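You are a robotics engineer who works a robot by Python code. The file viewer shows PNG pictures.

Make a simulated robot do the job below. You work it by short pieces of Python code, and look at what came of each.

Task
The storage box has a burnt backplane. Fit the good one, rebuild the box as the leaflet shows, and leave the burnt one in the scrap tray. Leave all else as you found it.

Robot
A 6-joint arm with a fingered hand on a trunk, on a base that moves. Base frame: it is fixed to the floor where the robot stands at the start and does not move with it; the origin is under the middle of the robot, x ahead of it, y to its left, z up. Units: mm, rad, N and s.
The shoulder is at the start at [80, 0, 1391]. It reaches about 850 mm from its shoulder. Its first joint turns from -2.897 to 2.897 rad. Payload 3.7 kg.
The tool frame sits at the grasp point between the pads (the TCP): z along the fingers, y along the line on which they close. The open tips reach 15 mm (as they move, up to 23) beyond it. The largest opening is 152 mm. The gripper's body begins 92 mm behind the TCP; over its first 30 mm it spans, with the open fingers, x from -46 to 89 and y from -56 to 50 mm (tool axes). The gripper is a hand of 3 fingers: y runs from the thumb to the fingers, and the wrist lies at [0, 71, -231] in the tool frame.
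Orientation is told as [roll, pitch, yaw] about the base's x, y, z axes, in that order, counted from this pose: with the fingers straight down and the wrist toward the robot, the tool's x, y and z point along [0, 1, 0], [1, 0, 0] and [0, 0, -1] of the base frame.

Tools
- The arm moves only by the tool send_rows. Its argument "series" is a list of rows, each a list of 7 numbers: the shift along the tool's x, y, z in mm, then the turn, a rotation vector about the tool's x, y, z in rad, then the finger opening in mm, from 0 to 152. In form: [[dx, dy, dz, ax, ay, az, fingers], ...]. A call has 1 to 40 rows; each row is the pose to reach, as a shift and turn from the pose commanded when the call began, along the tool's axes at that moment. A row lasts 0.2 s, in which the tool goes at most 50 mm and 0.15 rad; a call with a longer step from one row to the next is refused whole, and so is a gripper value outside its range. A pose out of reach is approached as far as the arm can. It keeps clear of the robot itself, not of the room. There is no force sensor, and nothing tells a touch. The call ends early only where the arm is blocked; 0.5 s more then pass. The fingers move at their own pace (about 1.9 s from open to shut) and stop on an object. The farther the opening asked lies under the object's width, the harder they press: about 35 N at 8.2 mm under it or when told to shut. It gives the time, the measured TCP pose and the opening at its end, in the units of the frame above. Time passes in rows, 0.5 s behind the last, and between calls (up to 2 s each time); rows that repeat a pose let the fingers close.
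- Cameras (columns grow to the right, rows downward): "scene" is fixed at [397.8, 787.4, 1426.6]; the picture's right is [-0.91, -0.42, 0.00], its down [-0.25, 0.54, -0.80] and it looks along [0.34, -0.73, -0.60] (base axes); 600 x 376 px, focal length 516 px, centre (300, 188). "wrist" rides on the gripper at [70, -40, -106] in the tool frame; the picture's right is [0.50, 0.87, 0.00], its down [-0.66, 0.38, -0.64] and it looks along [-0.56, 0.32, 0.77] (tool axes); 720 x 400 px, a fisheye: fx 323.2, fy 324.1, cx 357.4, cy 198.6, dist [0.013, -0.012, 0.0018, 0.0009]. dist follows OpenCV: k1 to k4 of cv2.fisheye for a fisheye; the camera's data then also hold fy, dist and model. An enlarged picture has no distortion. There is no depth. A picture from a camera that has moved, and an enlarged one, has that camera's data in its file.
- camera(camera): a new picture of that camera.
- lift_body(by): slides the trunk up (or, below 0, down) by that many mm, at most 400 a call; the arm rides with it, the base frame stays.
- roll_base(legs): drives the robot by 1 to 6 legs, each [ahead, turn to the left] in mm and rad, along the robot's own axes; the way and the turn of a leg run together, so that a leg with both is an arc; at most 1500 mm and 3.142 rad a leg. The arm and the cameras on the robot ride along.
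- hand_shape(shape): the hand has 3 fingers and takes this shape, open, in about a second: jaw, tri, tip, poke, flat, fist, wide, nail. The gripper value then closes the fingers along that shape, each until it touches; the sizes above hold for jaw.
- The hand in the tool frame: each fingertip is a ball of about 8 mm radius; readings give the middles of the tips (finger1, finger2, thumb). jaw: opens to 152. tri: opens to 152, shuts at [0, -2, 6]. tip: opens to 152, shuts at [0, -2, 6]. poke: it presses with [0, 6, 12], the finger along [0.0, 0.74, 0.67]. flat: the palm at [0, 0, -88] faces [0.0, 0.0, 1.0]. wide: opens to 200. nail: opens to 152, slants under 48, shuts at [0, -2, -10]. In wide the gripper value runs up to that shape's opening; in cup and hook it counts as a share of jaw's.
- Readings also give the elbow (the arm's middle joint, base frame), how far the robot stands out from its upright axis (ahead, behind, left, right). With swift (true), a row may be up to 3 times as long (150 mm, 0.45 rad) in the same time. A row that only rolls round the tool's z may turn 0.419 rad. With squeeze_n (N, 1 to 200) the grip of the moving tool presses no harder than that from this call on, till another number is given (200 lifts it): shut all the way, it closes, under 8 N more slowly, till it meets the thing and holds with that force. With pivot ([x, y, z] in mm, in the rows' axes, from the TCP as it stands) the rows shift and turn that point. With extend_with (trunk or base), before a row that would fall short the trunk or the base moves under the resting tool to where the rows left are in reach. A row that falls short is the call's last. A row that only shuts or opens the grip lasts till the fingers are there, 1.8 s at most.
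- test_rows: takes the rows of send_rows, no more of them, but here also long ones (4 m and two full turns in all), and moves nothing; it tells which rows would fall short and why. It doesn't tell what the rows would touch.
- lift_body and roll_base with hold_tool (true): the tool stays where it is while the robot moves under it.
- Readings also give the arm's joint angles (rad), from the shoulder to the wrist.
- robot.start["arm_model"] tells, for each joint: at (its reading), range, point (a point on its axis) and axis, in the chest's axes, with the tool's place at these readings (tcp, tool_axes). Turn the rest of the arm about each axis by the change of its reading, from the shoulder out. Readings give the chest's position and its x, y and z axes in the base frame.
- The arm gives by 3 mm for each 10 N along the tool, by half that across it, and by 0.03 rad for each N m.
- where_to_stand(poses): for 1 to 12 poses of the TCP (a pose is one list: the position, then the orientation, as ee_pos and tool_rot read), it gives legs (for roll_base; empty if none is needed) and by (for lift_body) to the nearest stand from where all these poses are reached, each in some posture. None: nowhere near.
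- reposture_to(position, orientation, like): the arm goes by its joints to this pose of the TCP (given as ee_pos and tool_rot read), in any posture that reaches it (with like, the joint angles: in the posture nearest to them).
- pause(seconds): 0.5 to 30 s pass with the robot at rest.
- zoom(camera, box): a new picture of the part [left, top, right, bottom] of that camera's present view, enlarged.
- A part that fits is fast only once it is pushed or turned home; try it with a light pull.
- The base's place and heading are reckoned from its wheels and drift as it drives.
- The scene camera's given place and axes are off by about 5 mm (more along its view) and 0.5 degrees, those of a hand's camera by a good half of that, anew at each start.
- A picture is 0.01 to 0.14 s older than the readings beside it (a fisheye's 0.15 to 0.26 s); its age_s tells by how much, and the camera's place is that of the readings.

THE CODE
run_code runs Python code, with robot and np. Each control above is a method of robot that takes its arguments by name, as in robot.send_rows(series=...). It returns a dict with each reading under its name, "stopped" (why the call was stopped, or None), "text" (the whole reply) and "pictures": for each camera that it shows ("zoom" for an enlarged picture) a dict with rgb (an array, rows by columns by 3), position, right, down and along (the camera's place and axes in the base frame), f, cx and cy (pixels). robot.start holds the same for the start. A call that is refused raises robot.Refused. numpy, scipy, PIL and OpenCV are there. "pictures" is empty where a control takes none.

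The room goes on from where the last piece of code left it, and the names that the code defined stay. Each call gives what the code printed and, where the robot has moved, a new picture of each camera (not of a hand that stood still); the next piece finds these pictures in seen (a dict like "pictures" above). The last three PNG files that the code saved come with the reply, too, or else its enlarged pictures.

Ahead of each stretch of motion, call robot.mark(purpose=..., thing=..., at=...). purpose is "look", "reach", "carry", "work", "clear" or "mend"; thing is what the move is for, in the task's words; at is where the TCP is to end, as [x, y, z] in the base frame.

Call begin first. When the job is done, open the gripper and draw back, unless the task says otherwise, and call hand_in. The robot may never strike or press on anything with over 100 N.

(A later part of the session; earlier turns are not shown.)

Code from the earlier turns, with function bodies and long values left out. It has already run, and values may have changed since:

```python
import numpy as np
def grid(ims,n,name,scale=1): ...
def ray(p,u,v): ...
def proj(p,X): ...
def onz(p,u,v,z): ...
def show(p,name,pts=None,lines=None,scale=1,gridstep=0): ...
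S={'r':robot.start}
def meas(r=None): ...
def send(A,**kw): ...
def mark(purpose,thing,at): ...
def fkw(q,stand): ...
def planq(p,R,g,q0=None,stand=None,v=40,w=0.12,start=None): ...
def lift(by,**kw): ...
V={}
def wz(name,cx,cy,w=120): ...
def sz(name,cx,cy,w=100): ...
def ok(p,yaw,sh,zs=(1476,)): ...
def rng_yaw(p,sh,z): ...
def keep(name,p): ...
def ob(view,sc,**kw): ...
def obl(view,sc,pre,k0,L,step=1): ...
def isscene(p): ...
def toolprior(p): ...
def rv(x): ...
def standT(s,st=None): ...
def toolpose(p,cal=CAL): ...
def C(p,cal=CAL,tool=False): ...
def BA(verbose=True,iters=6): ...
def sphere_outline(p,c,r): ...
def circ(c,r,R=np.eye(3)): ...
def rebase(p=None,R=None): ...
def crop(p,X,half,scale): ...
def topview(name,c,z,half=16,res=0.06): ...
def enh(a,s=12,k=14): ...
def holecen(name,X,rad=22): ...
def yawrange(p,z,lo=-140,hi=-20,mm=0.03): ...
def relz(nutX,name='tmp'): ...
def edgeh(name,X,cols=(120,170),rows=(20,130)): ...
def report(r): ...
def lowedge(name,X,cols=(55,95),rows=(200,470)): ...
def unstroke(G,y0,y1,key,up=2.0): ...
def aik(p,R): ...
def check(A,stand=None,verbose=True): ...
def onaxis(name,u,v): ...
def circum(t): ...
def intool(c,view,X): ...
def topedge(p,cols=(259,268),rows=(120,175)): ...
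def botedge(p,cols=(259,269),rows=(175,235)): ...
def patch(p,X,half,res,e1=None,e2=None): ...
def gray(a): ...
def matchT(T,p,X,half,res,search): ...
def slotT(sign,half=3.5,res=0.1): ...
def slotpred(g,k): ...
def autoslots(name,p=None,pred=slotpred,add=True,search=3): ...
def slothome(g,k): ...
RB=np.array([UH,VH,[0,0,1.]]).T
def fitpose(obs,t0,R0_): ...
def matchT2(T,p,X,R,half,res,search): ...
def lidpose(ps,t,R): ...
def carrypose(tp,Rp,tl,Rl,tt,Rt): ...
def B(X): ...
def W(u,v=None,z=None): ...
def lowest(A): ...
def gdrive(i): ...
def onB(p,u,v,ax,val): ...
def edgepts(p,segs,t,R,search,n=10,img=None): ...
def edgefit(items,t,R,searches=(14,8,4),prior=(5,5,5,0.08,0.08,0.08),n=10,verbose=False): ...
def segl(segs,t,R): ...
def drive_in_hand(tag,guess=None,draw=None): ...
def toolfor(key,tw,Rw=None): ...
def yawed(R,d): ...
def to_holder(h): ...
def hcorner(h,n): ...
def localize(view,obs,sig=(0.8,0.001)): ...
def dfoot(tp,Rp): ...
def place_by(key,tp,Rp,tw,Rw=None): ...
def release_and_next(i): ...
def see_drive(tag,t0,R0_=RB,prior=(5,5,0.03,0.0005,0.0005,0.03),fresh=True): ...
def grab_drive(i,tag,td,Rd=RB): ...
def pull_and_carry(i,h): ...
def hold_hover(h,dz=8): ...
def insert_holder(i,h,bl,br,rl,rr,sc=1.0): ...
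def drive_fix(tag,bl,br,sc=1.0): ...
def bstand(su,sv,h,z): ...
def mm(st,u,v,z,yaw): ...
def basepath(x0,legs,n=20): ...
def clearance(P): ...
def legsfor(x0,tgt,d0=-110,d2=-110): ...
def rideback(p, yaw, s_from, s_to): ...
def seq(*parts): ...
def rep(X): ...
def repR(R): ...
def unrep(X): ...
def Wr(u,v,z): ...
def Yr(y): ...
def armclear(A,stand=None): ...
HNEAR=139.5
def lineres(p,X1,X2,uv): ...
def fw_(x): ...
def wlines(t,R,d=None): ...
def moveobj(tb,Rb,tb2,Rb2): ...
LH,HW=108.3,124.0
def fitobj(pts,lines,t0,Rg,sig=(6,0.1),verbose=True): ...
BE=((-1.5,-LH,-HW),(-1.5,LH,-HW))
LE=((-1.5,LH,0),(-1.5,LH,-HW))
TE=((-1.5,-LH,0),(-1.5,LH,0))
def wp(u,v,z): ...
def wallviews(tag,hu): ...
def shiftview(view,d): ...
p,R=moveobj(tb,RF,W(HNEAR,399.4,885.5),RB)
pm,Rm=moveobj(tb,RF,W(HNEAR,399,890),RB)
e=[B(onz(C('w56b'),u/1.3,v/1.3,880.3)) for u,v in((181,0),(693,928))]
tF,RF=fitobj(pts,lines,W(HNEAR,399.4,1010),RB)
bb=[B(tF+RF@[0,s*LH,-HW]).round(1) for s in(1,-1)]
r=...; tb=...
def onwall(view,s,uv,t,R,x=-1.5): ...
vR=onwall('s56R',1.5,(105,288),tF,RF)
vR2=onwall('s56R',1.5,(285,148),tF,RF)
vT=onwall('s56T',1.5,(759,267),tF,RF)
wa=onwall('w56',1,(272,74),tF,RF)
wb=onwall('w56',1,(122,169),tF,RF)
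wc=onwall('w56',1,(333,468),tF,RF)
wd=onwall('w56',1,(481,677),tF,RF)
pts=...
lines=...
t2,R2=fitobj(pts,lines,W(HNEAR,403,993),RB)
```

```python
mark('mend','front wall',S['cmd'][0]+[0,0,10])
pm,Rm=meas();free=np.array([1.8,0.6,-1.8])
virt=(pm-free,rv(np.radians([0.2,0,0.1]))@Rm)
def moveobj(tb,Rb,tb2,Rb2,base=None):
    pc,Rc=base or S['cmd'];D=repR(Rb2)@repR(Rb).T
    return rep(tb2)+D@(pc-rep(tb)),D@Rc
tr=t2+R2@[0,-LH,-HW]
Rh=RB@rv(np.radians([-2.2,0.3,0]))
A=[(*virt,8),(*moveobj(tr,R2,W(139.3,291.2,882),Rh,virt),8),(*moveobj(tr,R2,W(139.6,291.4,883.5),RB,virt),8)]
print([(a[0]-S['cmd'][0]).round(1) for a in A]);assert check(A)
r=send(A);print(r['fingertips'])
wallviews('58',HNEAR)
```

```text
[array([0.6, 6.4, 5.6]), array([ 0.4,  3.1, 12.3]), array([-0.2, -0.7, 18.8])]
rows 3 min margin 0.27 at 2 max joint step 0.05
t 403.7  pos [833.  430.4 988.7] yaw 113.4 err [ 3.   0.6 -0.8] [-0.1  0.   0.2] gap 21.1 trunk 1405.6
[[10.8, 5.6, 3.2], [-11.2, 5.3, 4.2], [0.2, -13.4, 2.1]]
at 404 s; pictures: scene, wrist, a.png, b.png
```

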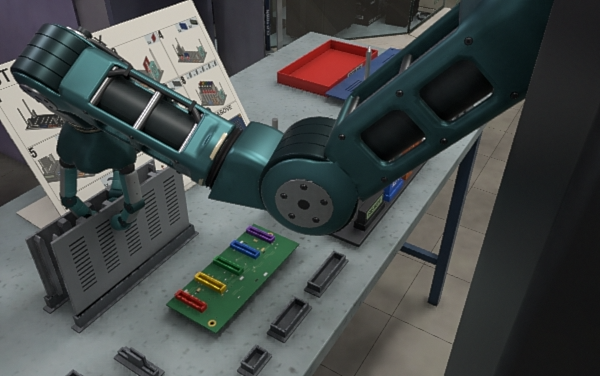

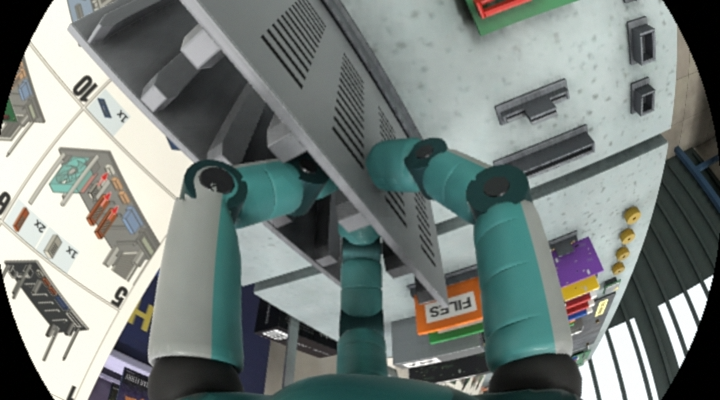

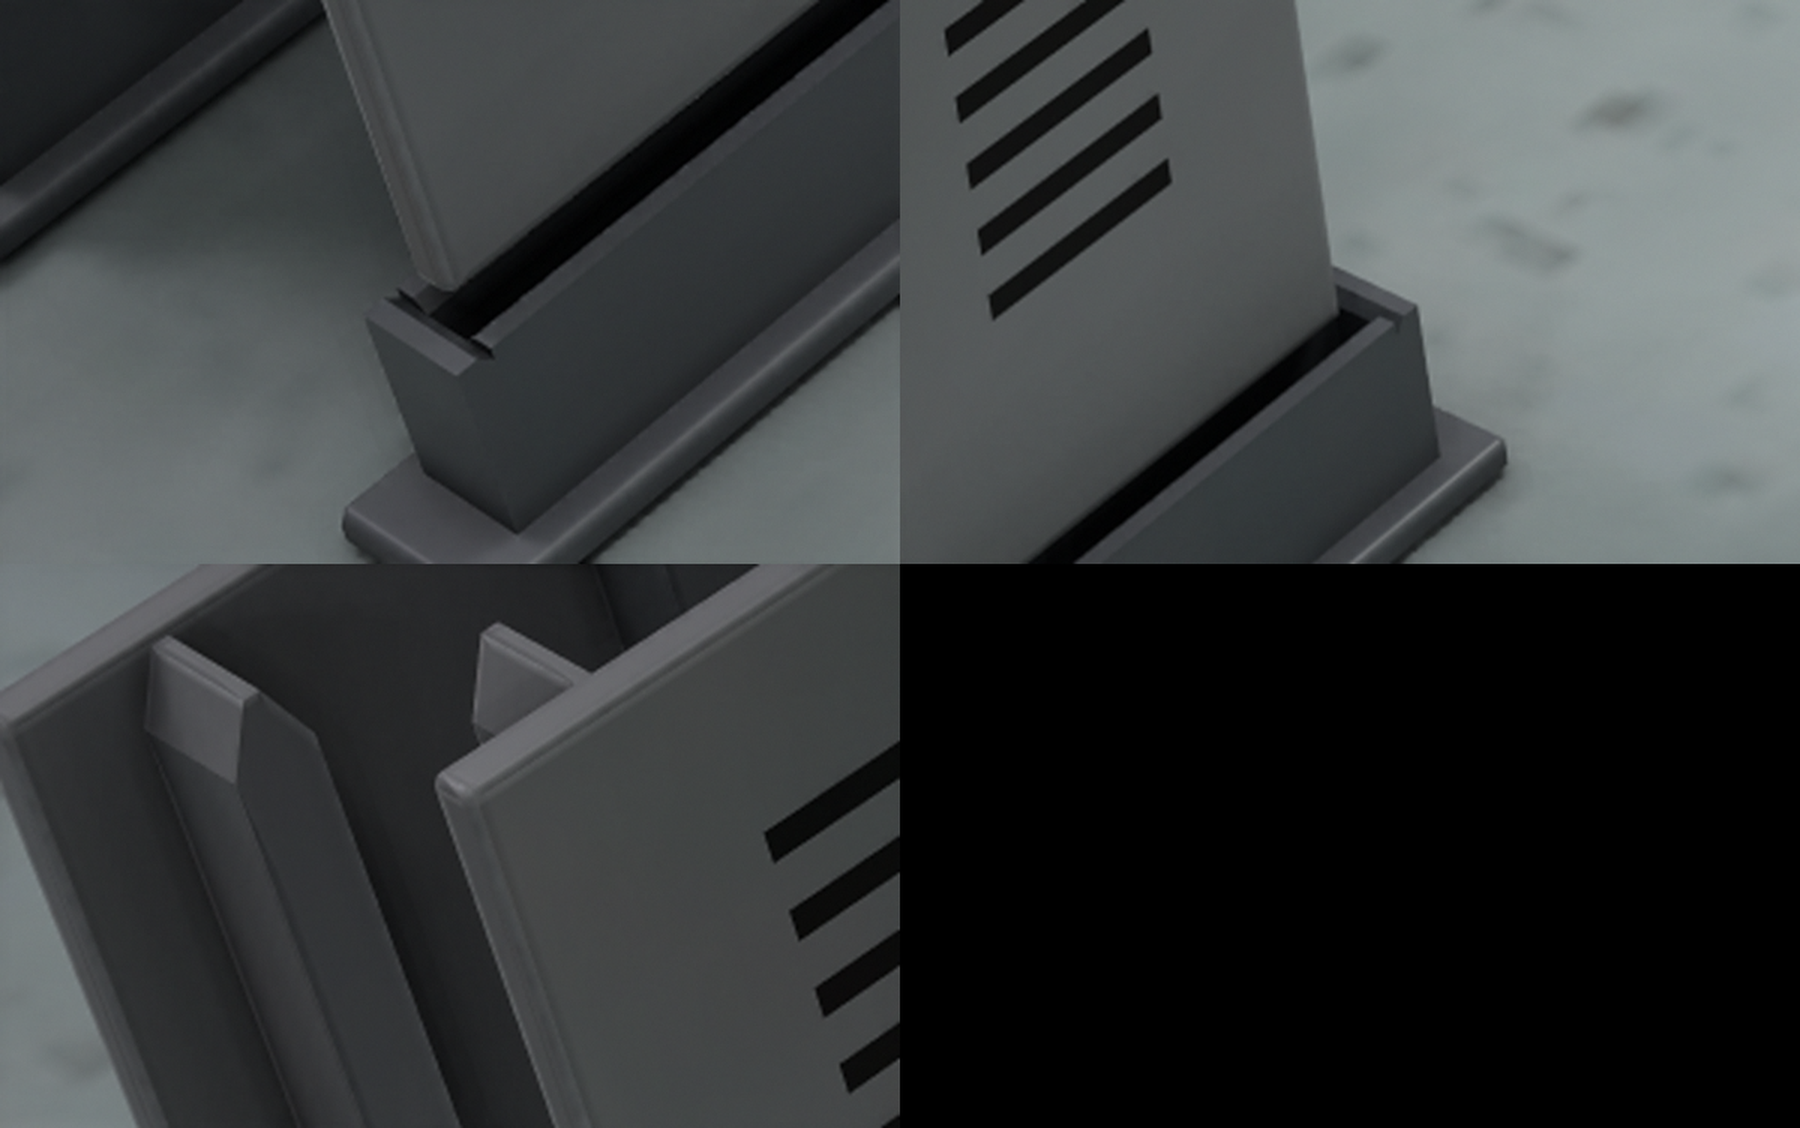

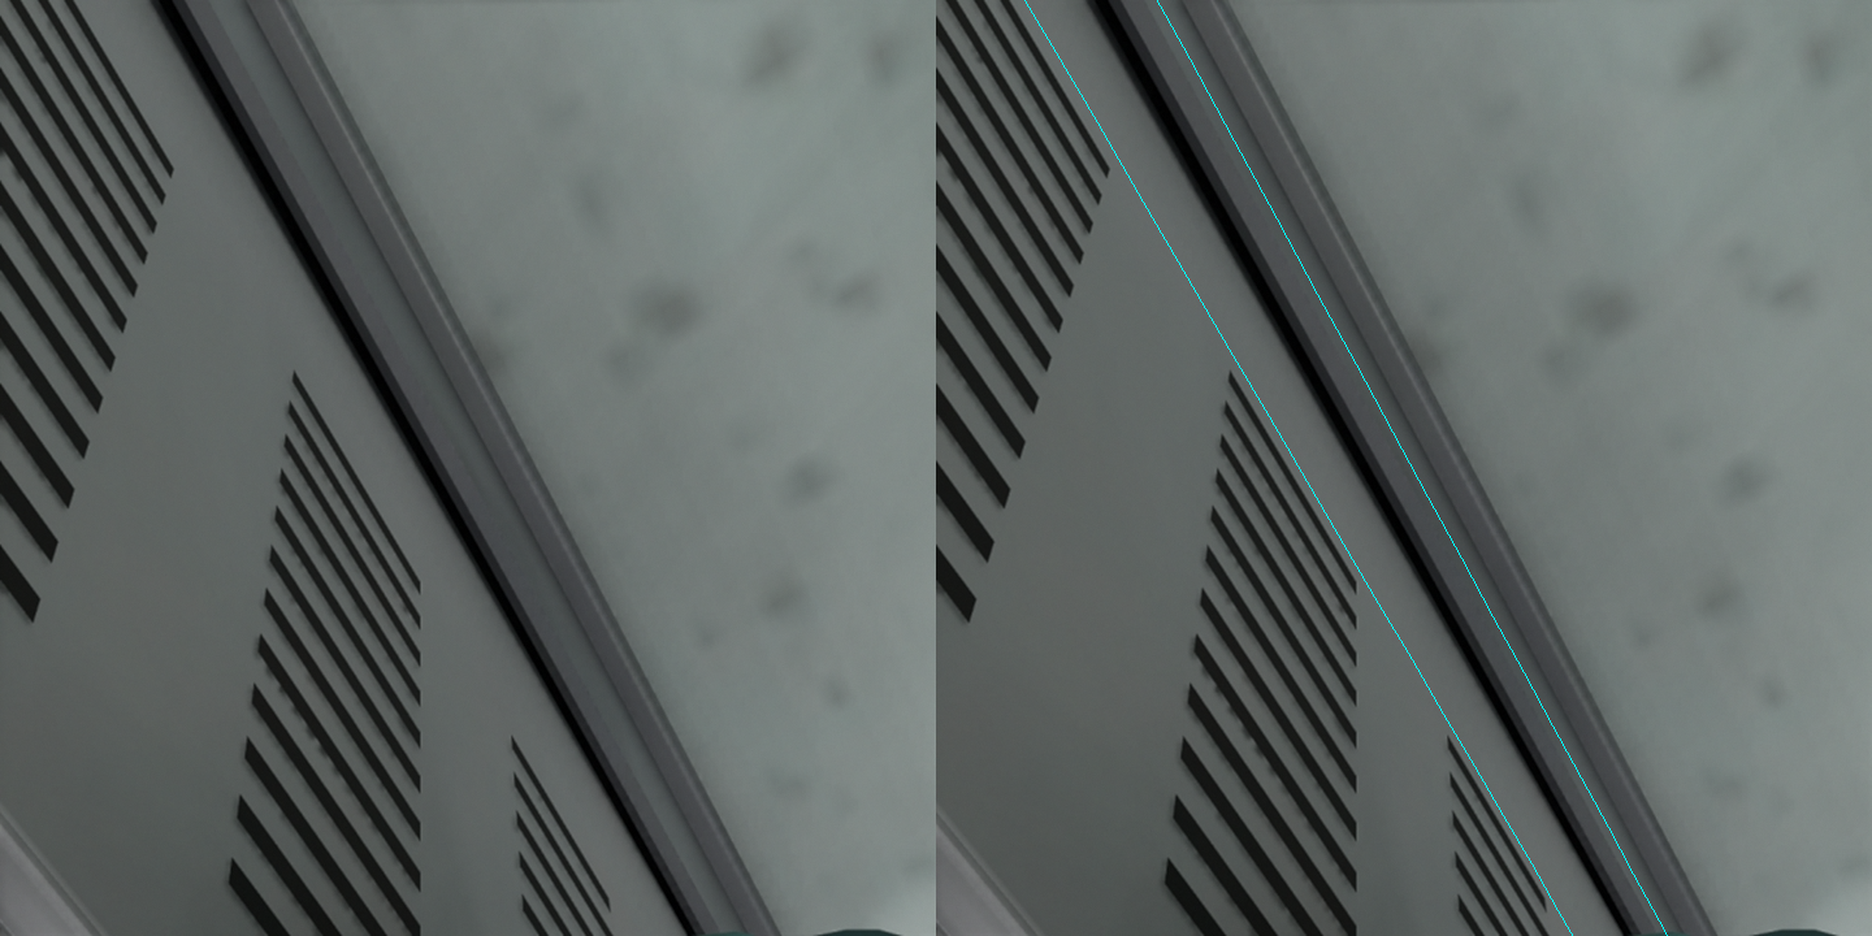

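```python
e=[B(onz(C('w58b'),u/1.3,v/1.3,880.3)) for u,v in((174,0),(703,932))]
shiftview('w58b',[137.3-np.mean(e,0)[0],0,0])
pts=[('s58L',1.5,(455,291),(-1.5,LH,-HW)),('s58L',1.5,(420,277),(1.5,LH,-HW)),('s58R',1.5,(439,315),(-1.5,-LH,-HW)),('s58T',1.5,(469,238),(-1.5,LH,0)),('s58T',1.5,(435,216),(1.5,LH,0))]
lines=[('w58b',1.3,(152,0),*BE),('w58b',1.3,(688,932),*BE),('w58b',1.3,(0,806),*TE),('w58b',1.3,(105,936),*TE)]
tF,RF=fitobj(pts,lines,W(HNEAR,399.4,1008),RB)
bb=[B(tF+RF@[0,s*LH,-HW]).round(1) for s in(1,-1)];print(bb)
print('slot ends',onB(C('s58L'),471/1.5,340/1.5,0,137.3).round(1),onB(C('s58R'),470/1.5,320/1.5,0,137.3).round(1))
```

```text
fit [ 140.2  398.6 1007.4] [0.92 0.11 0.51] res mm [-0.1  0.   0.5 -0.2 -0.3  0.1 -0.3 -0.2  0.   0.2 -0.1  0.1 -0.1 -0.1]
[array([139. , 508.9, 885.1]), array([140.9, 292.3, 881.6])]
slot ends [137.3 509.  880.1] [137.3 290.3 880.8]
at 404 s; pictures: none, as the robot has not moved
```

```python
mark('carry','front wall',S['cmd'][0]-[0,0,19])
tb=tF+RF@[0,0,-HW];p1,R1=moveobj(tb,RF,W(HNEAR-0.1,399.6,883.3),RB)
r=send([(p1,R1,8),(p1-[0,0,1.5],R1,8),(p1-[0,0,4],R1,8),(p1-[0,0,7],R1,8)]);print(r['fingertips'])
wallviews('59',HNEAR)
pts=[]
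```

```text
t 405.0  pos [832.9 429.7 982.4] yaw 112.5 err [ 3.4 -0.9  0.3] [-0.1  0.2 -0.2] gap 20.9 trunk 1405.6
[[10.8, 5.6, 3.2], [-11.2, 5.3, 4.2], [-0.6, -12.8, 3.1]]
at 405 s; pictures: scene, wrist, a.png, b.png
```

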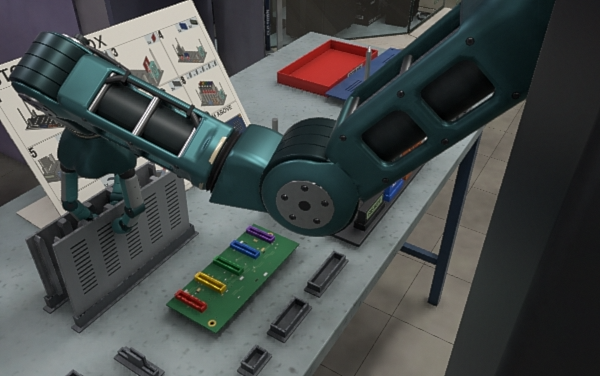

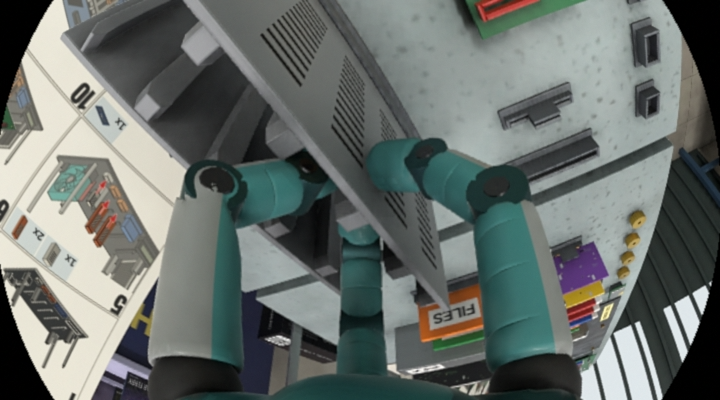

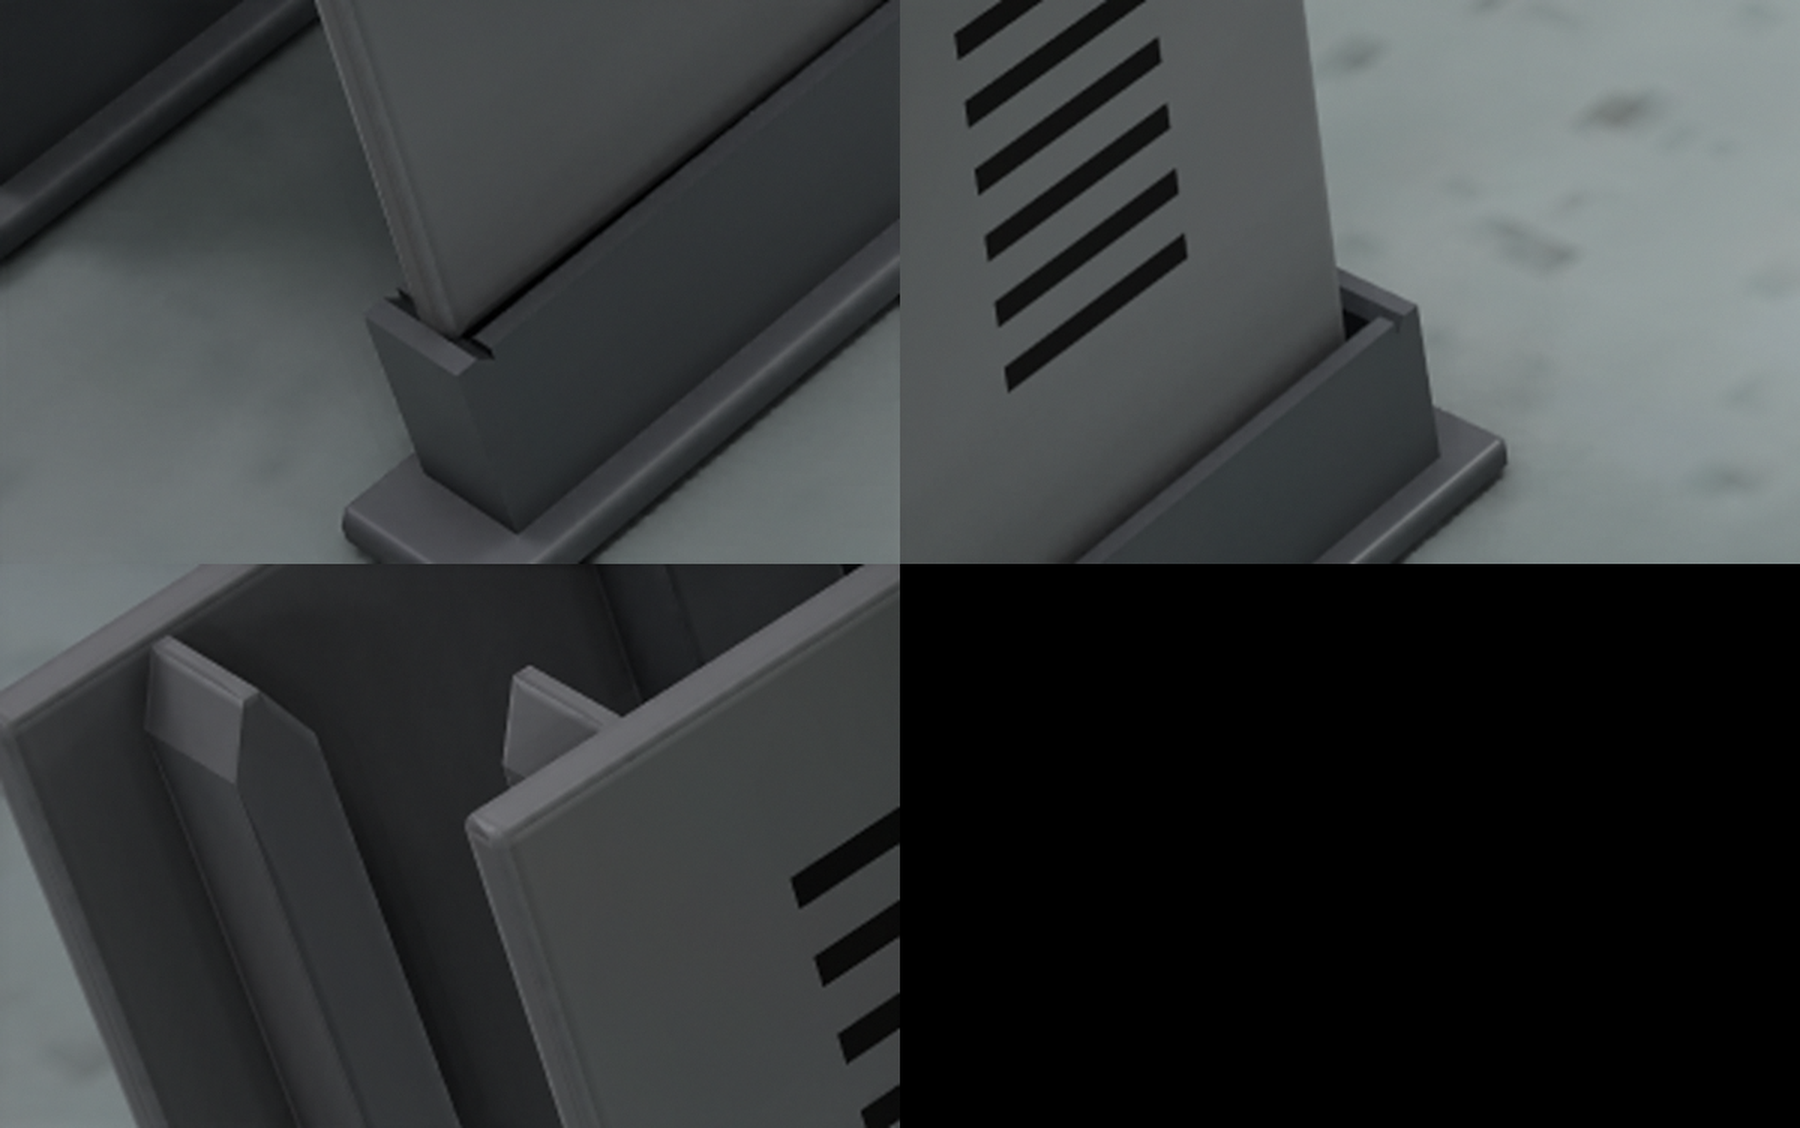

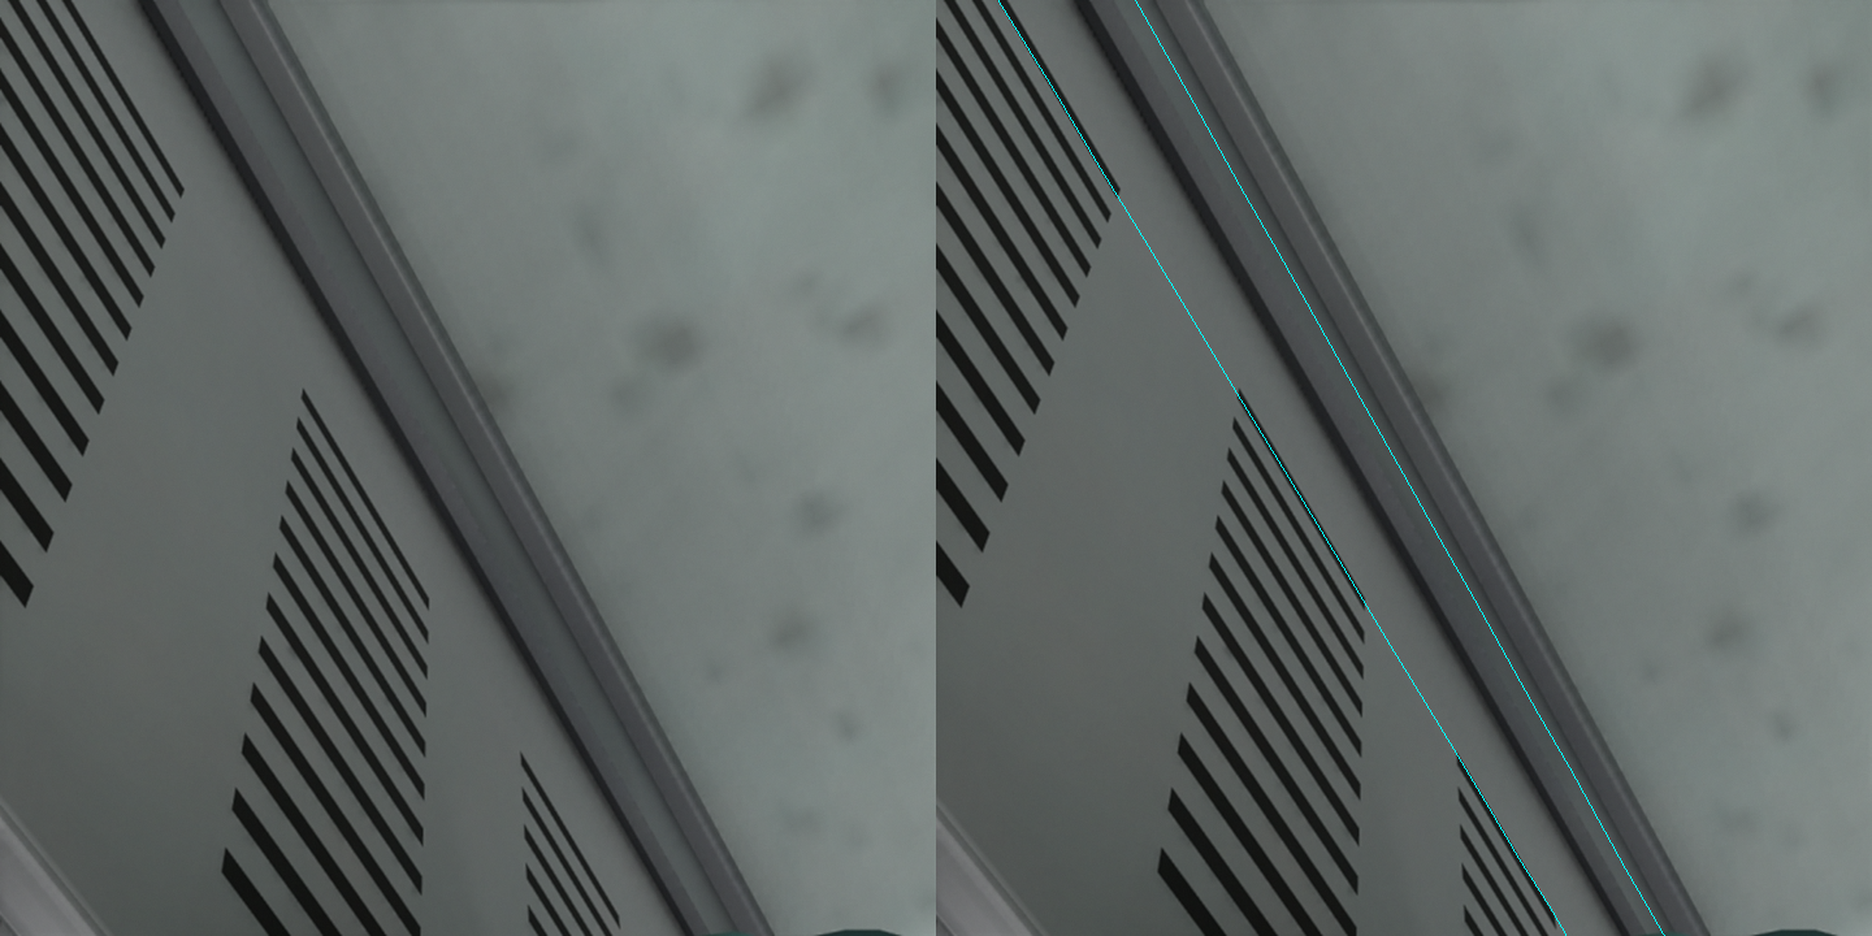

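```python
e=[B(onz(C('w59b'),u/1.3,v/1.3,880.3)) for u,v in((154,0),(697,932))]
shiftview('w59b',[137.3-np.mean(e,0)[0],0,0])
pts=[('s59L',1.5,(458,337),(-1.5,LH,-HW)),('s59R',1.5,(107,393),vR),('s59R',1.5,(287,259),vR2),('s59T',1.5,(499,284),(-1.5,LH,0)),('s59T',1.5,(465,261),(1.5,LH,0))]
lines=[('w59b',1.3,(138,0),*BE),('w59b',1.3,(680,932),*BE),('w59b',1.3,(0,803),*TE),('w59b',1.3,(108,936),*TE)]
tF,RF=fitobj(pts,lines,W(HNEAR,399.4,1001),RB)
bb=[B(tF+RF@[0,s*LH,-HW]).round(1) for s in(1,-1)];print(bb,B(toolpose(V['w59'])[0]),RB.T@(tF-toolpose(V['w59'])[0]))
```

```text
fit [141.4 396.8 999.4] [1.72 0.12 0.1 ] res mm [ 0.1 -0.  -0.1  0.  -0.1 -0.  -0.1 -0.2  0.2  0.2 -0.2  0.1 -0.  -0. ]
[array([141. , 508.8, 878.7]), array([141.4, 292.3, 872.2])] [144.42 417.83 982.54] [ -2.97 -21.03  16.87]
at 405 s; pictures: none, as the robot has not moved
```

```python
pm,Rm=meas();virt=(pm-np.array([2.8,0.0,-1.2]),rv(np.radians([0.1,-0.1,0.15]))@Rm)
tl=tF+RF@[0,LH,-HW];Rh=RB@rv(np.radians([0.7,0,0]))
A=[(*moveobj(tl,RF,W(140.4,507.4,880.2),Rh,virt),8),(*moveobj(tl,RF,W(140.4,507.1,878),Rh,virt),8),(*moveobj(tl,RF,W(140.4,507.2,873.5),Rh,virt),8)]
print([(a[0]-S['cmd'][0]).round(1) for a in A])
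r=send(A);print(r['fingertips'])
wallviews('60',HNEAR)
```

```text
[array([-0.3, -0.3,  4.6]), array([-0.3, -0.6,  2.4]), array([-0.3, -0.5, -2.1])]
t 406.1  pos [831.8 430.5 978.2] yaw 112.6 err [ 2.6  0.4 -1.8] [-0.1  0.2  0. ] gap 20.9 trunk 1405.0
[[10.8, 5.6, 3.2], [-11.2, 5.3, 4.2], [-0.6, -12.8, 3.1]]
at 406 s; pictures: scene, wrist, a.png, b.png
```

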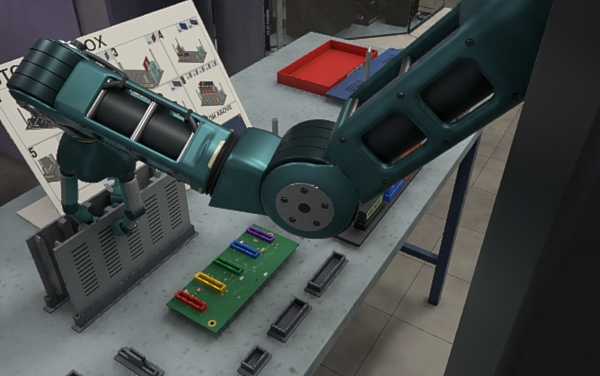

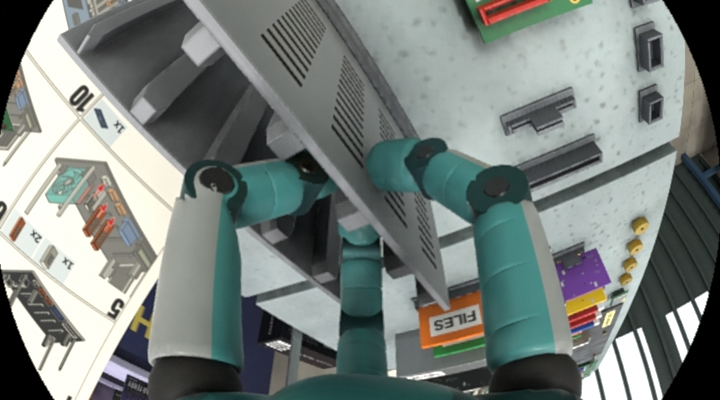

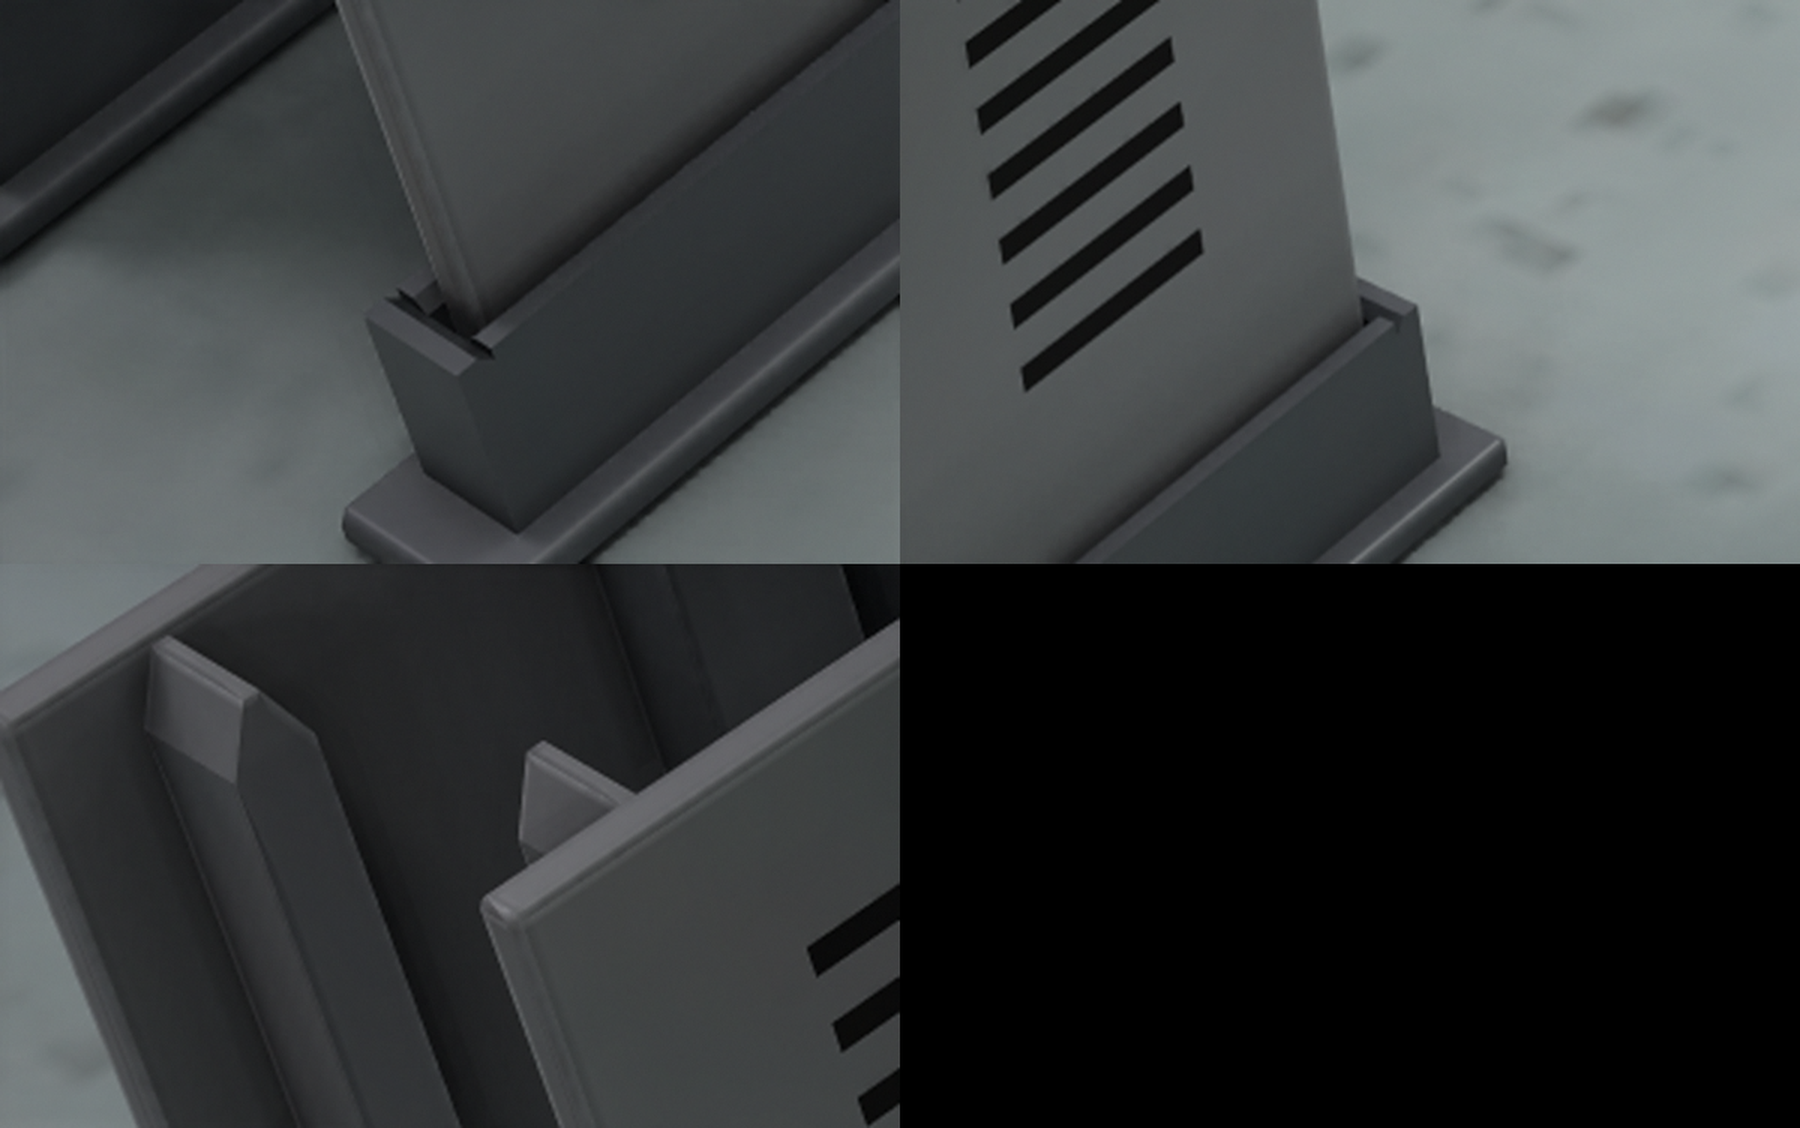

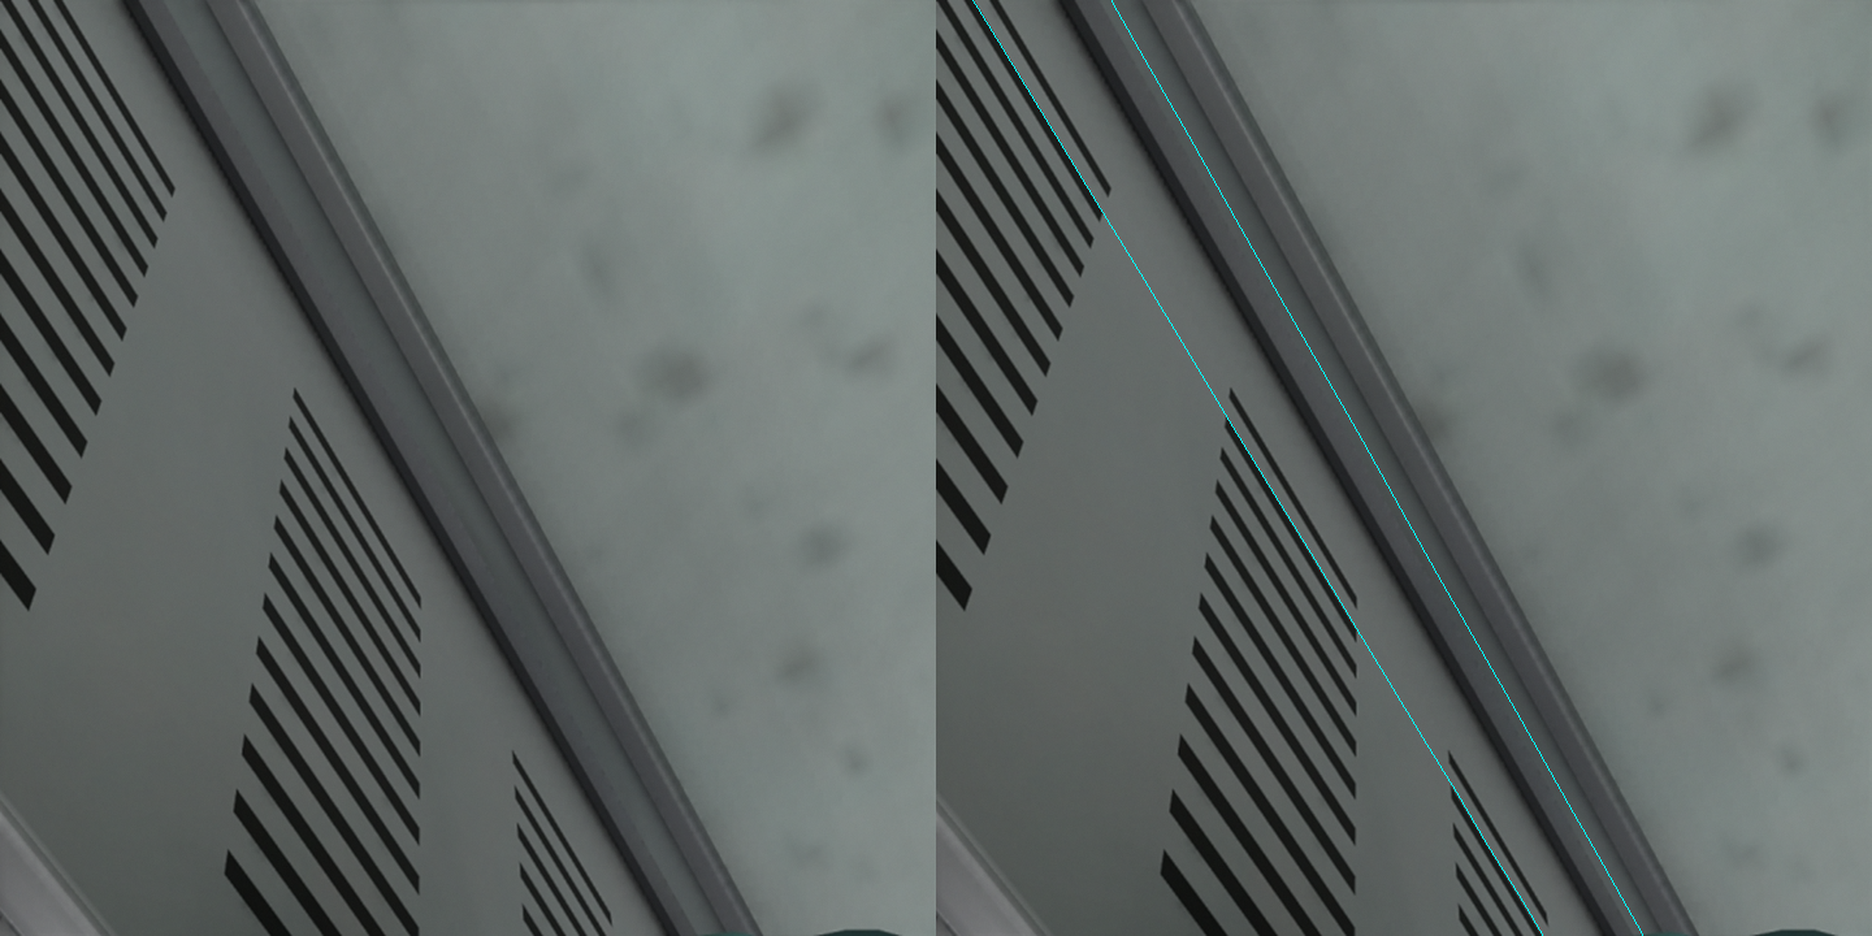

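```python
p0,Rc=S['cmd'][0].copy(),S['cmd'][1]
r=send([(p0-[0,0,d],Rc,8) for d in(3,6.5,8.5)]);
wz('w61',370,140,200);sz('s61T',*proj(C('s41'),W(HNEAR,508,995)),50);sz('s61R',*proj(C('s41'),W(HNEAR,290,884)),50)
FWpose=(S['cmd'][0].copy(),S['cmd'][1].copy(),toolpose(V['w61']))
print('top-left',onB(C('s60T'),515/1.5,367/1.5,0,138.5).round(1))
grid([V['s61T'],V['s61R']],2,'a.png',1.5);grid([V['w42t'],V['w42n']],2,'b.png',1.2);show(V['s42t'],'c.png',scale=2.5)
```

```text
t 407.2  pos [829.4 431.1 971.2] yaw 112.6 err [ 0.2  1.  -0.3] [-0.1  0.2  0. ] gap 20.9 trunk 1405.0
top-left [138.5 506.5 996.7]
at 407 s; pictures: scene, wrist, a.png, b.png, c.png
```

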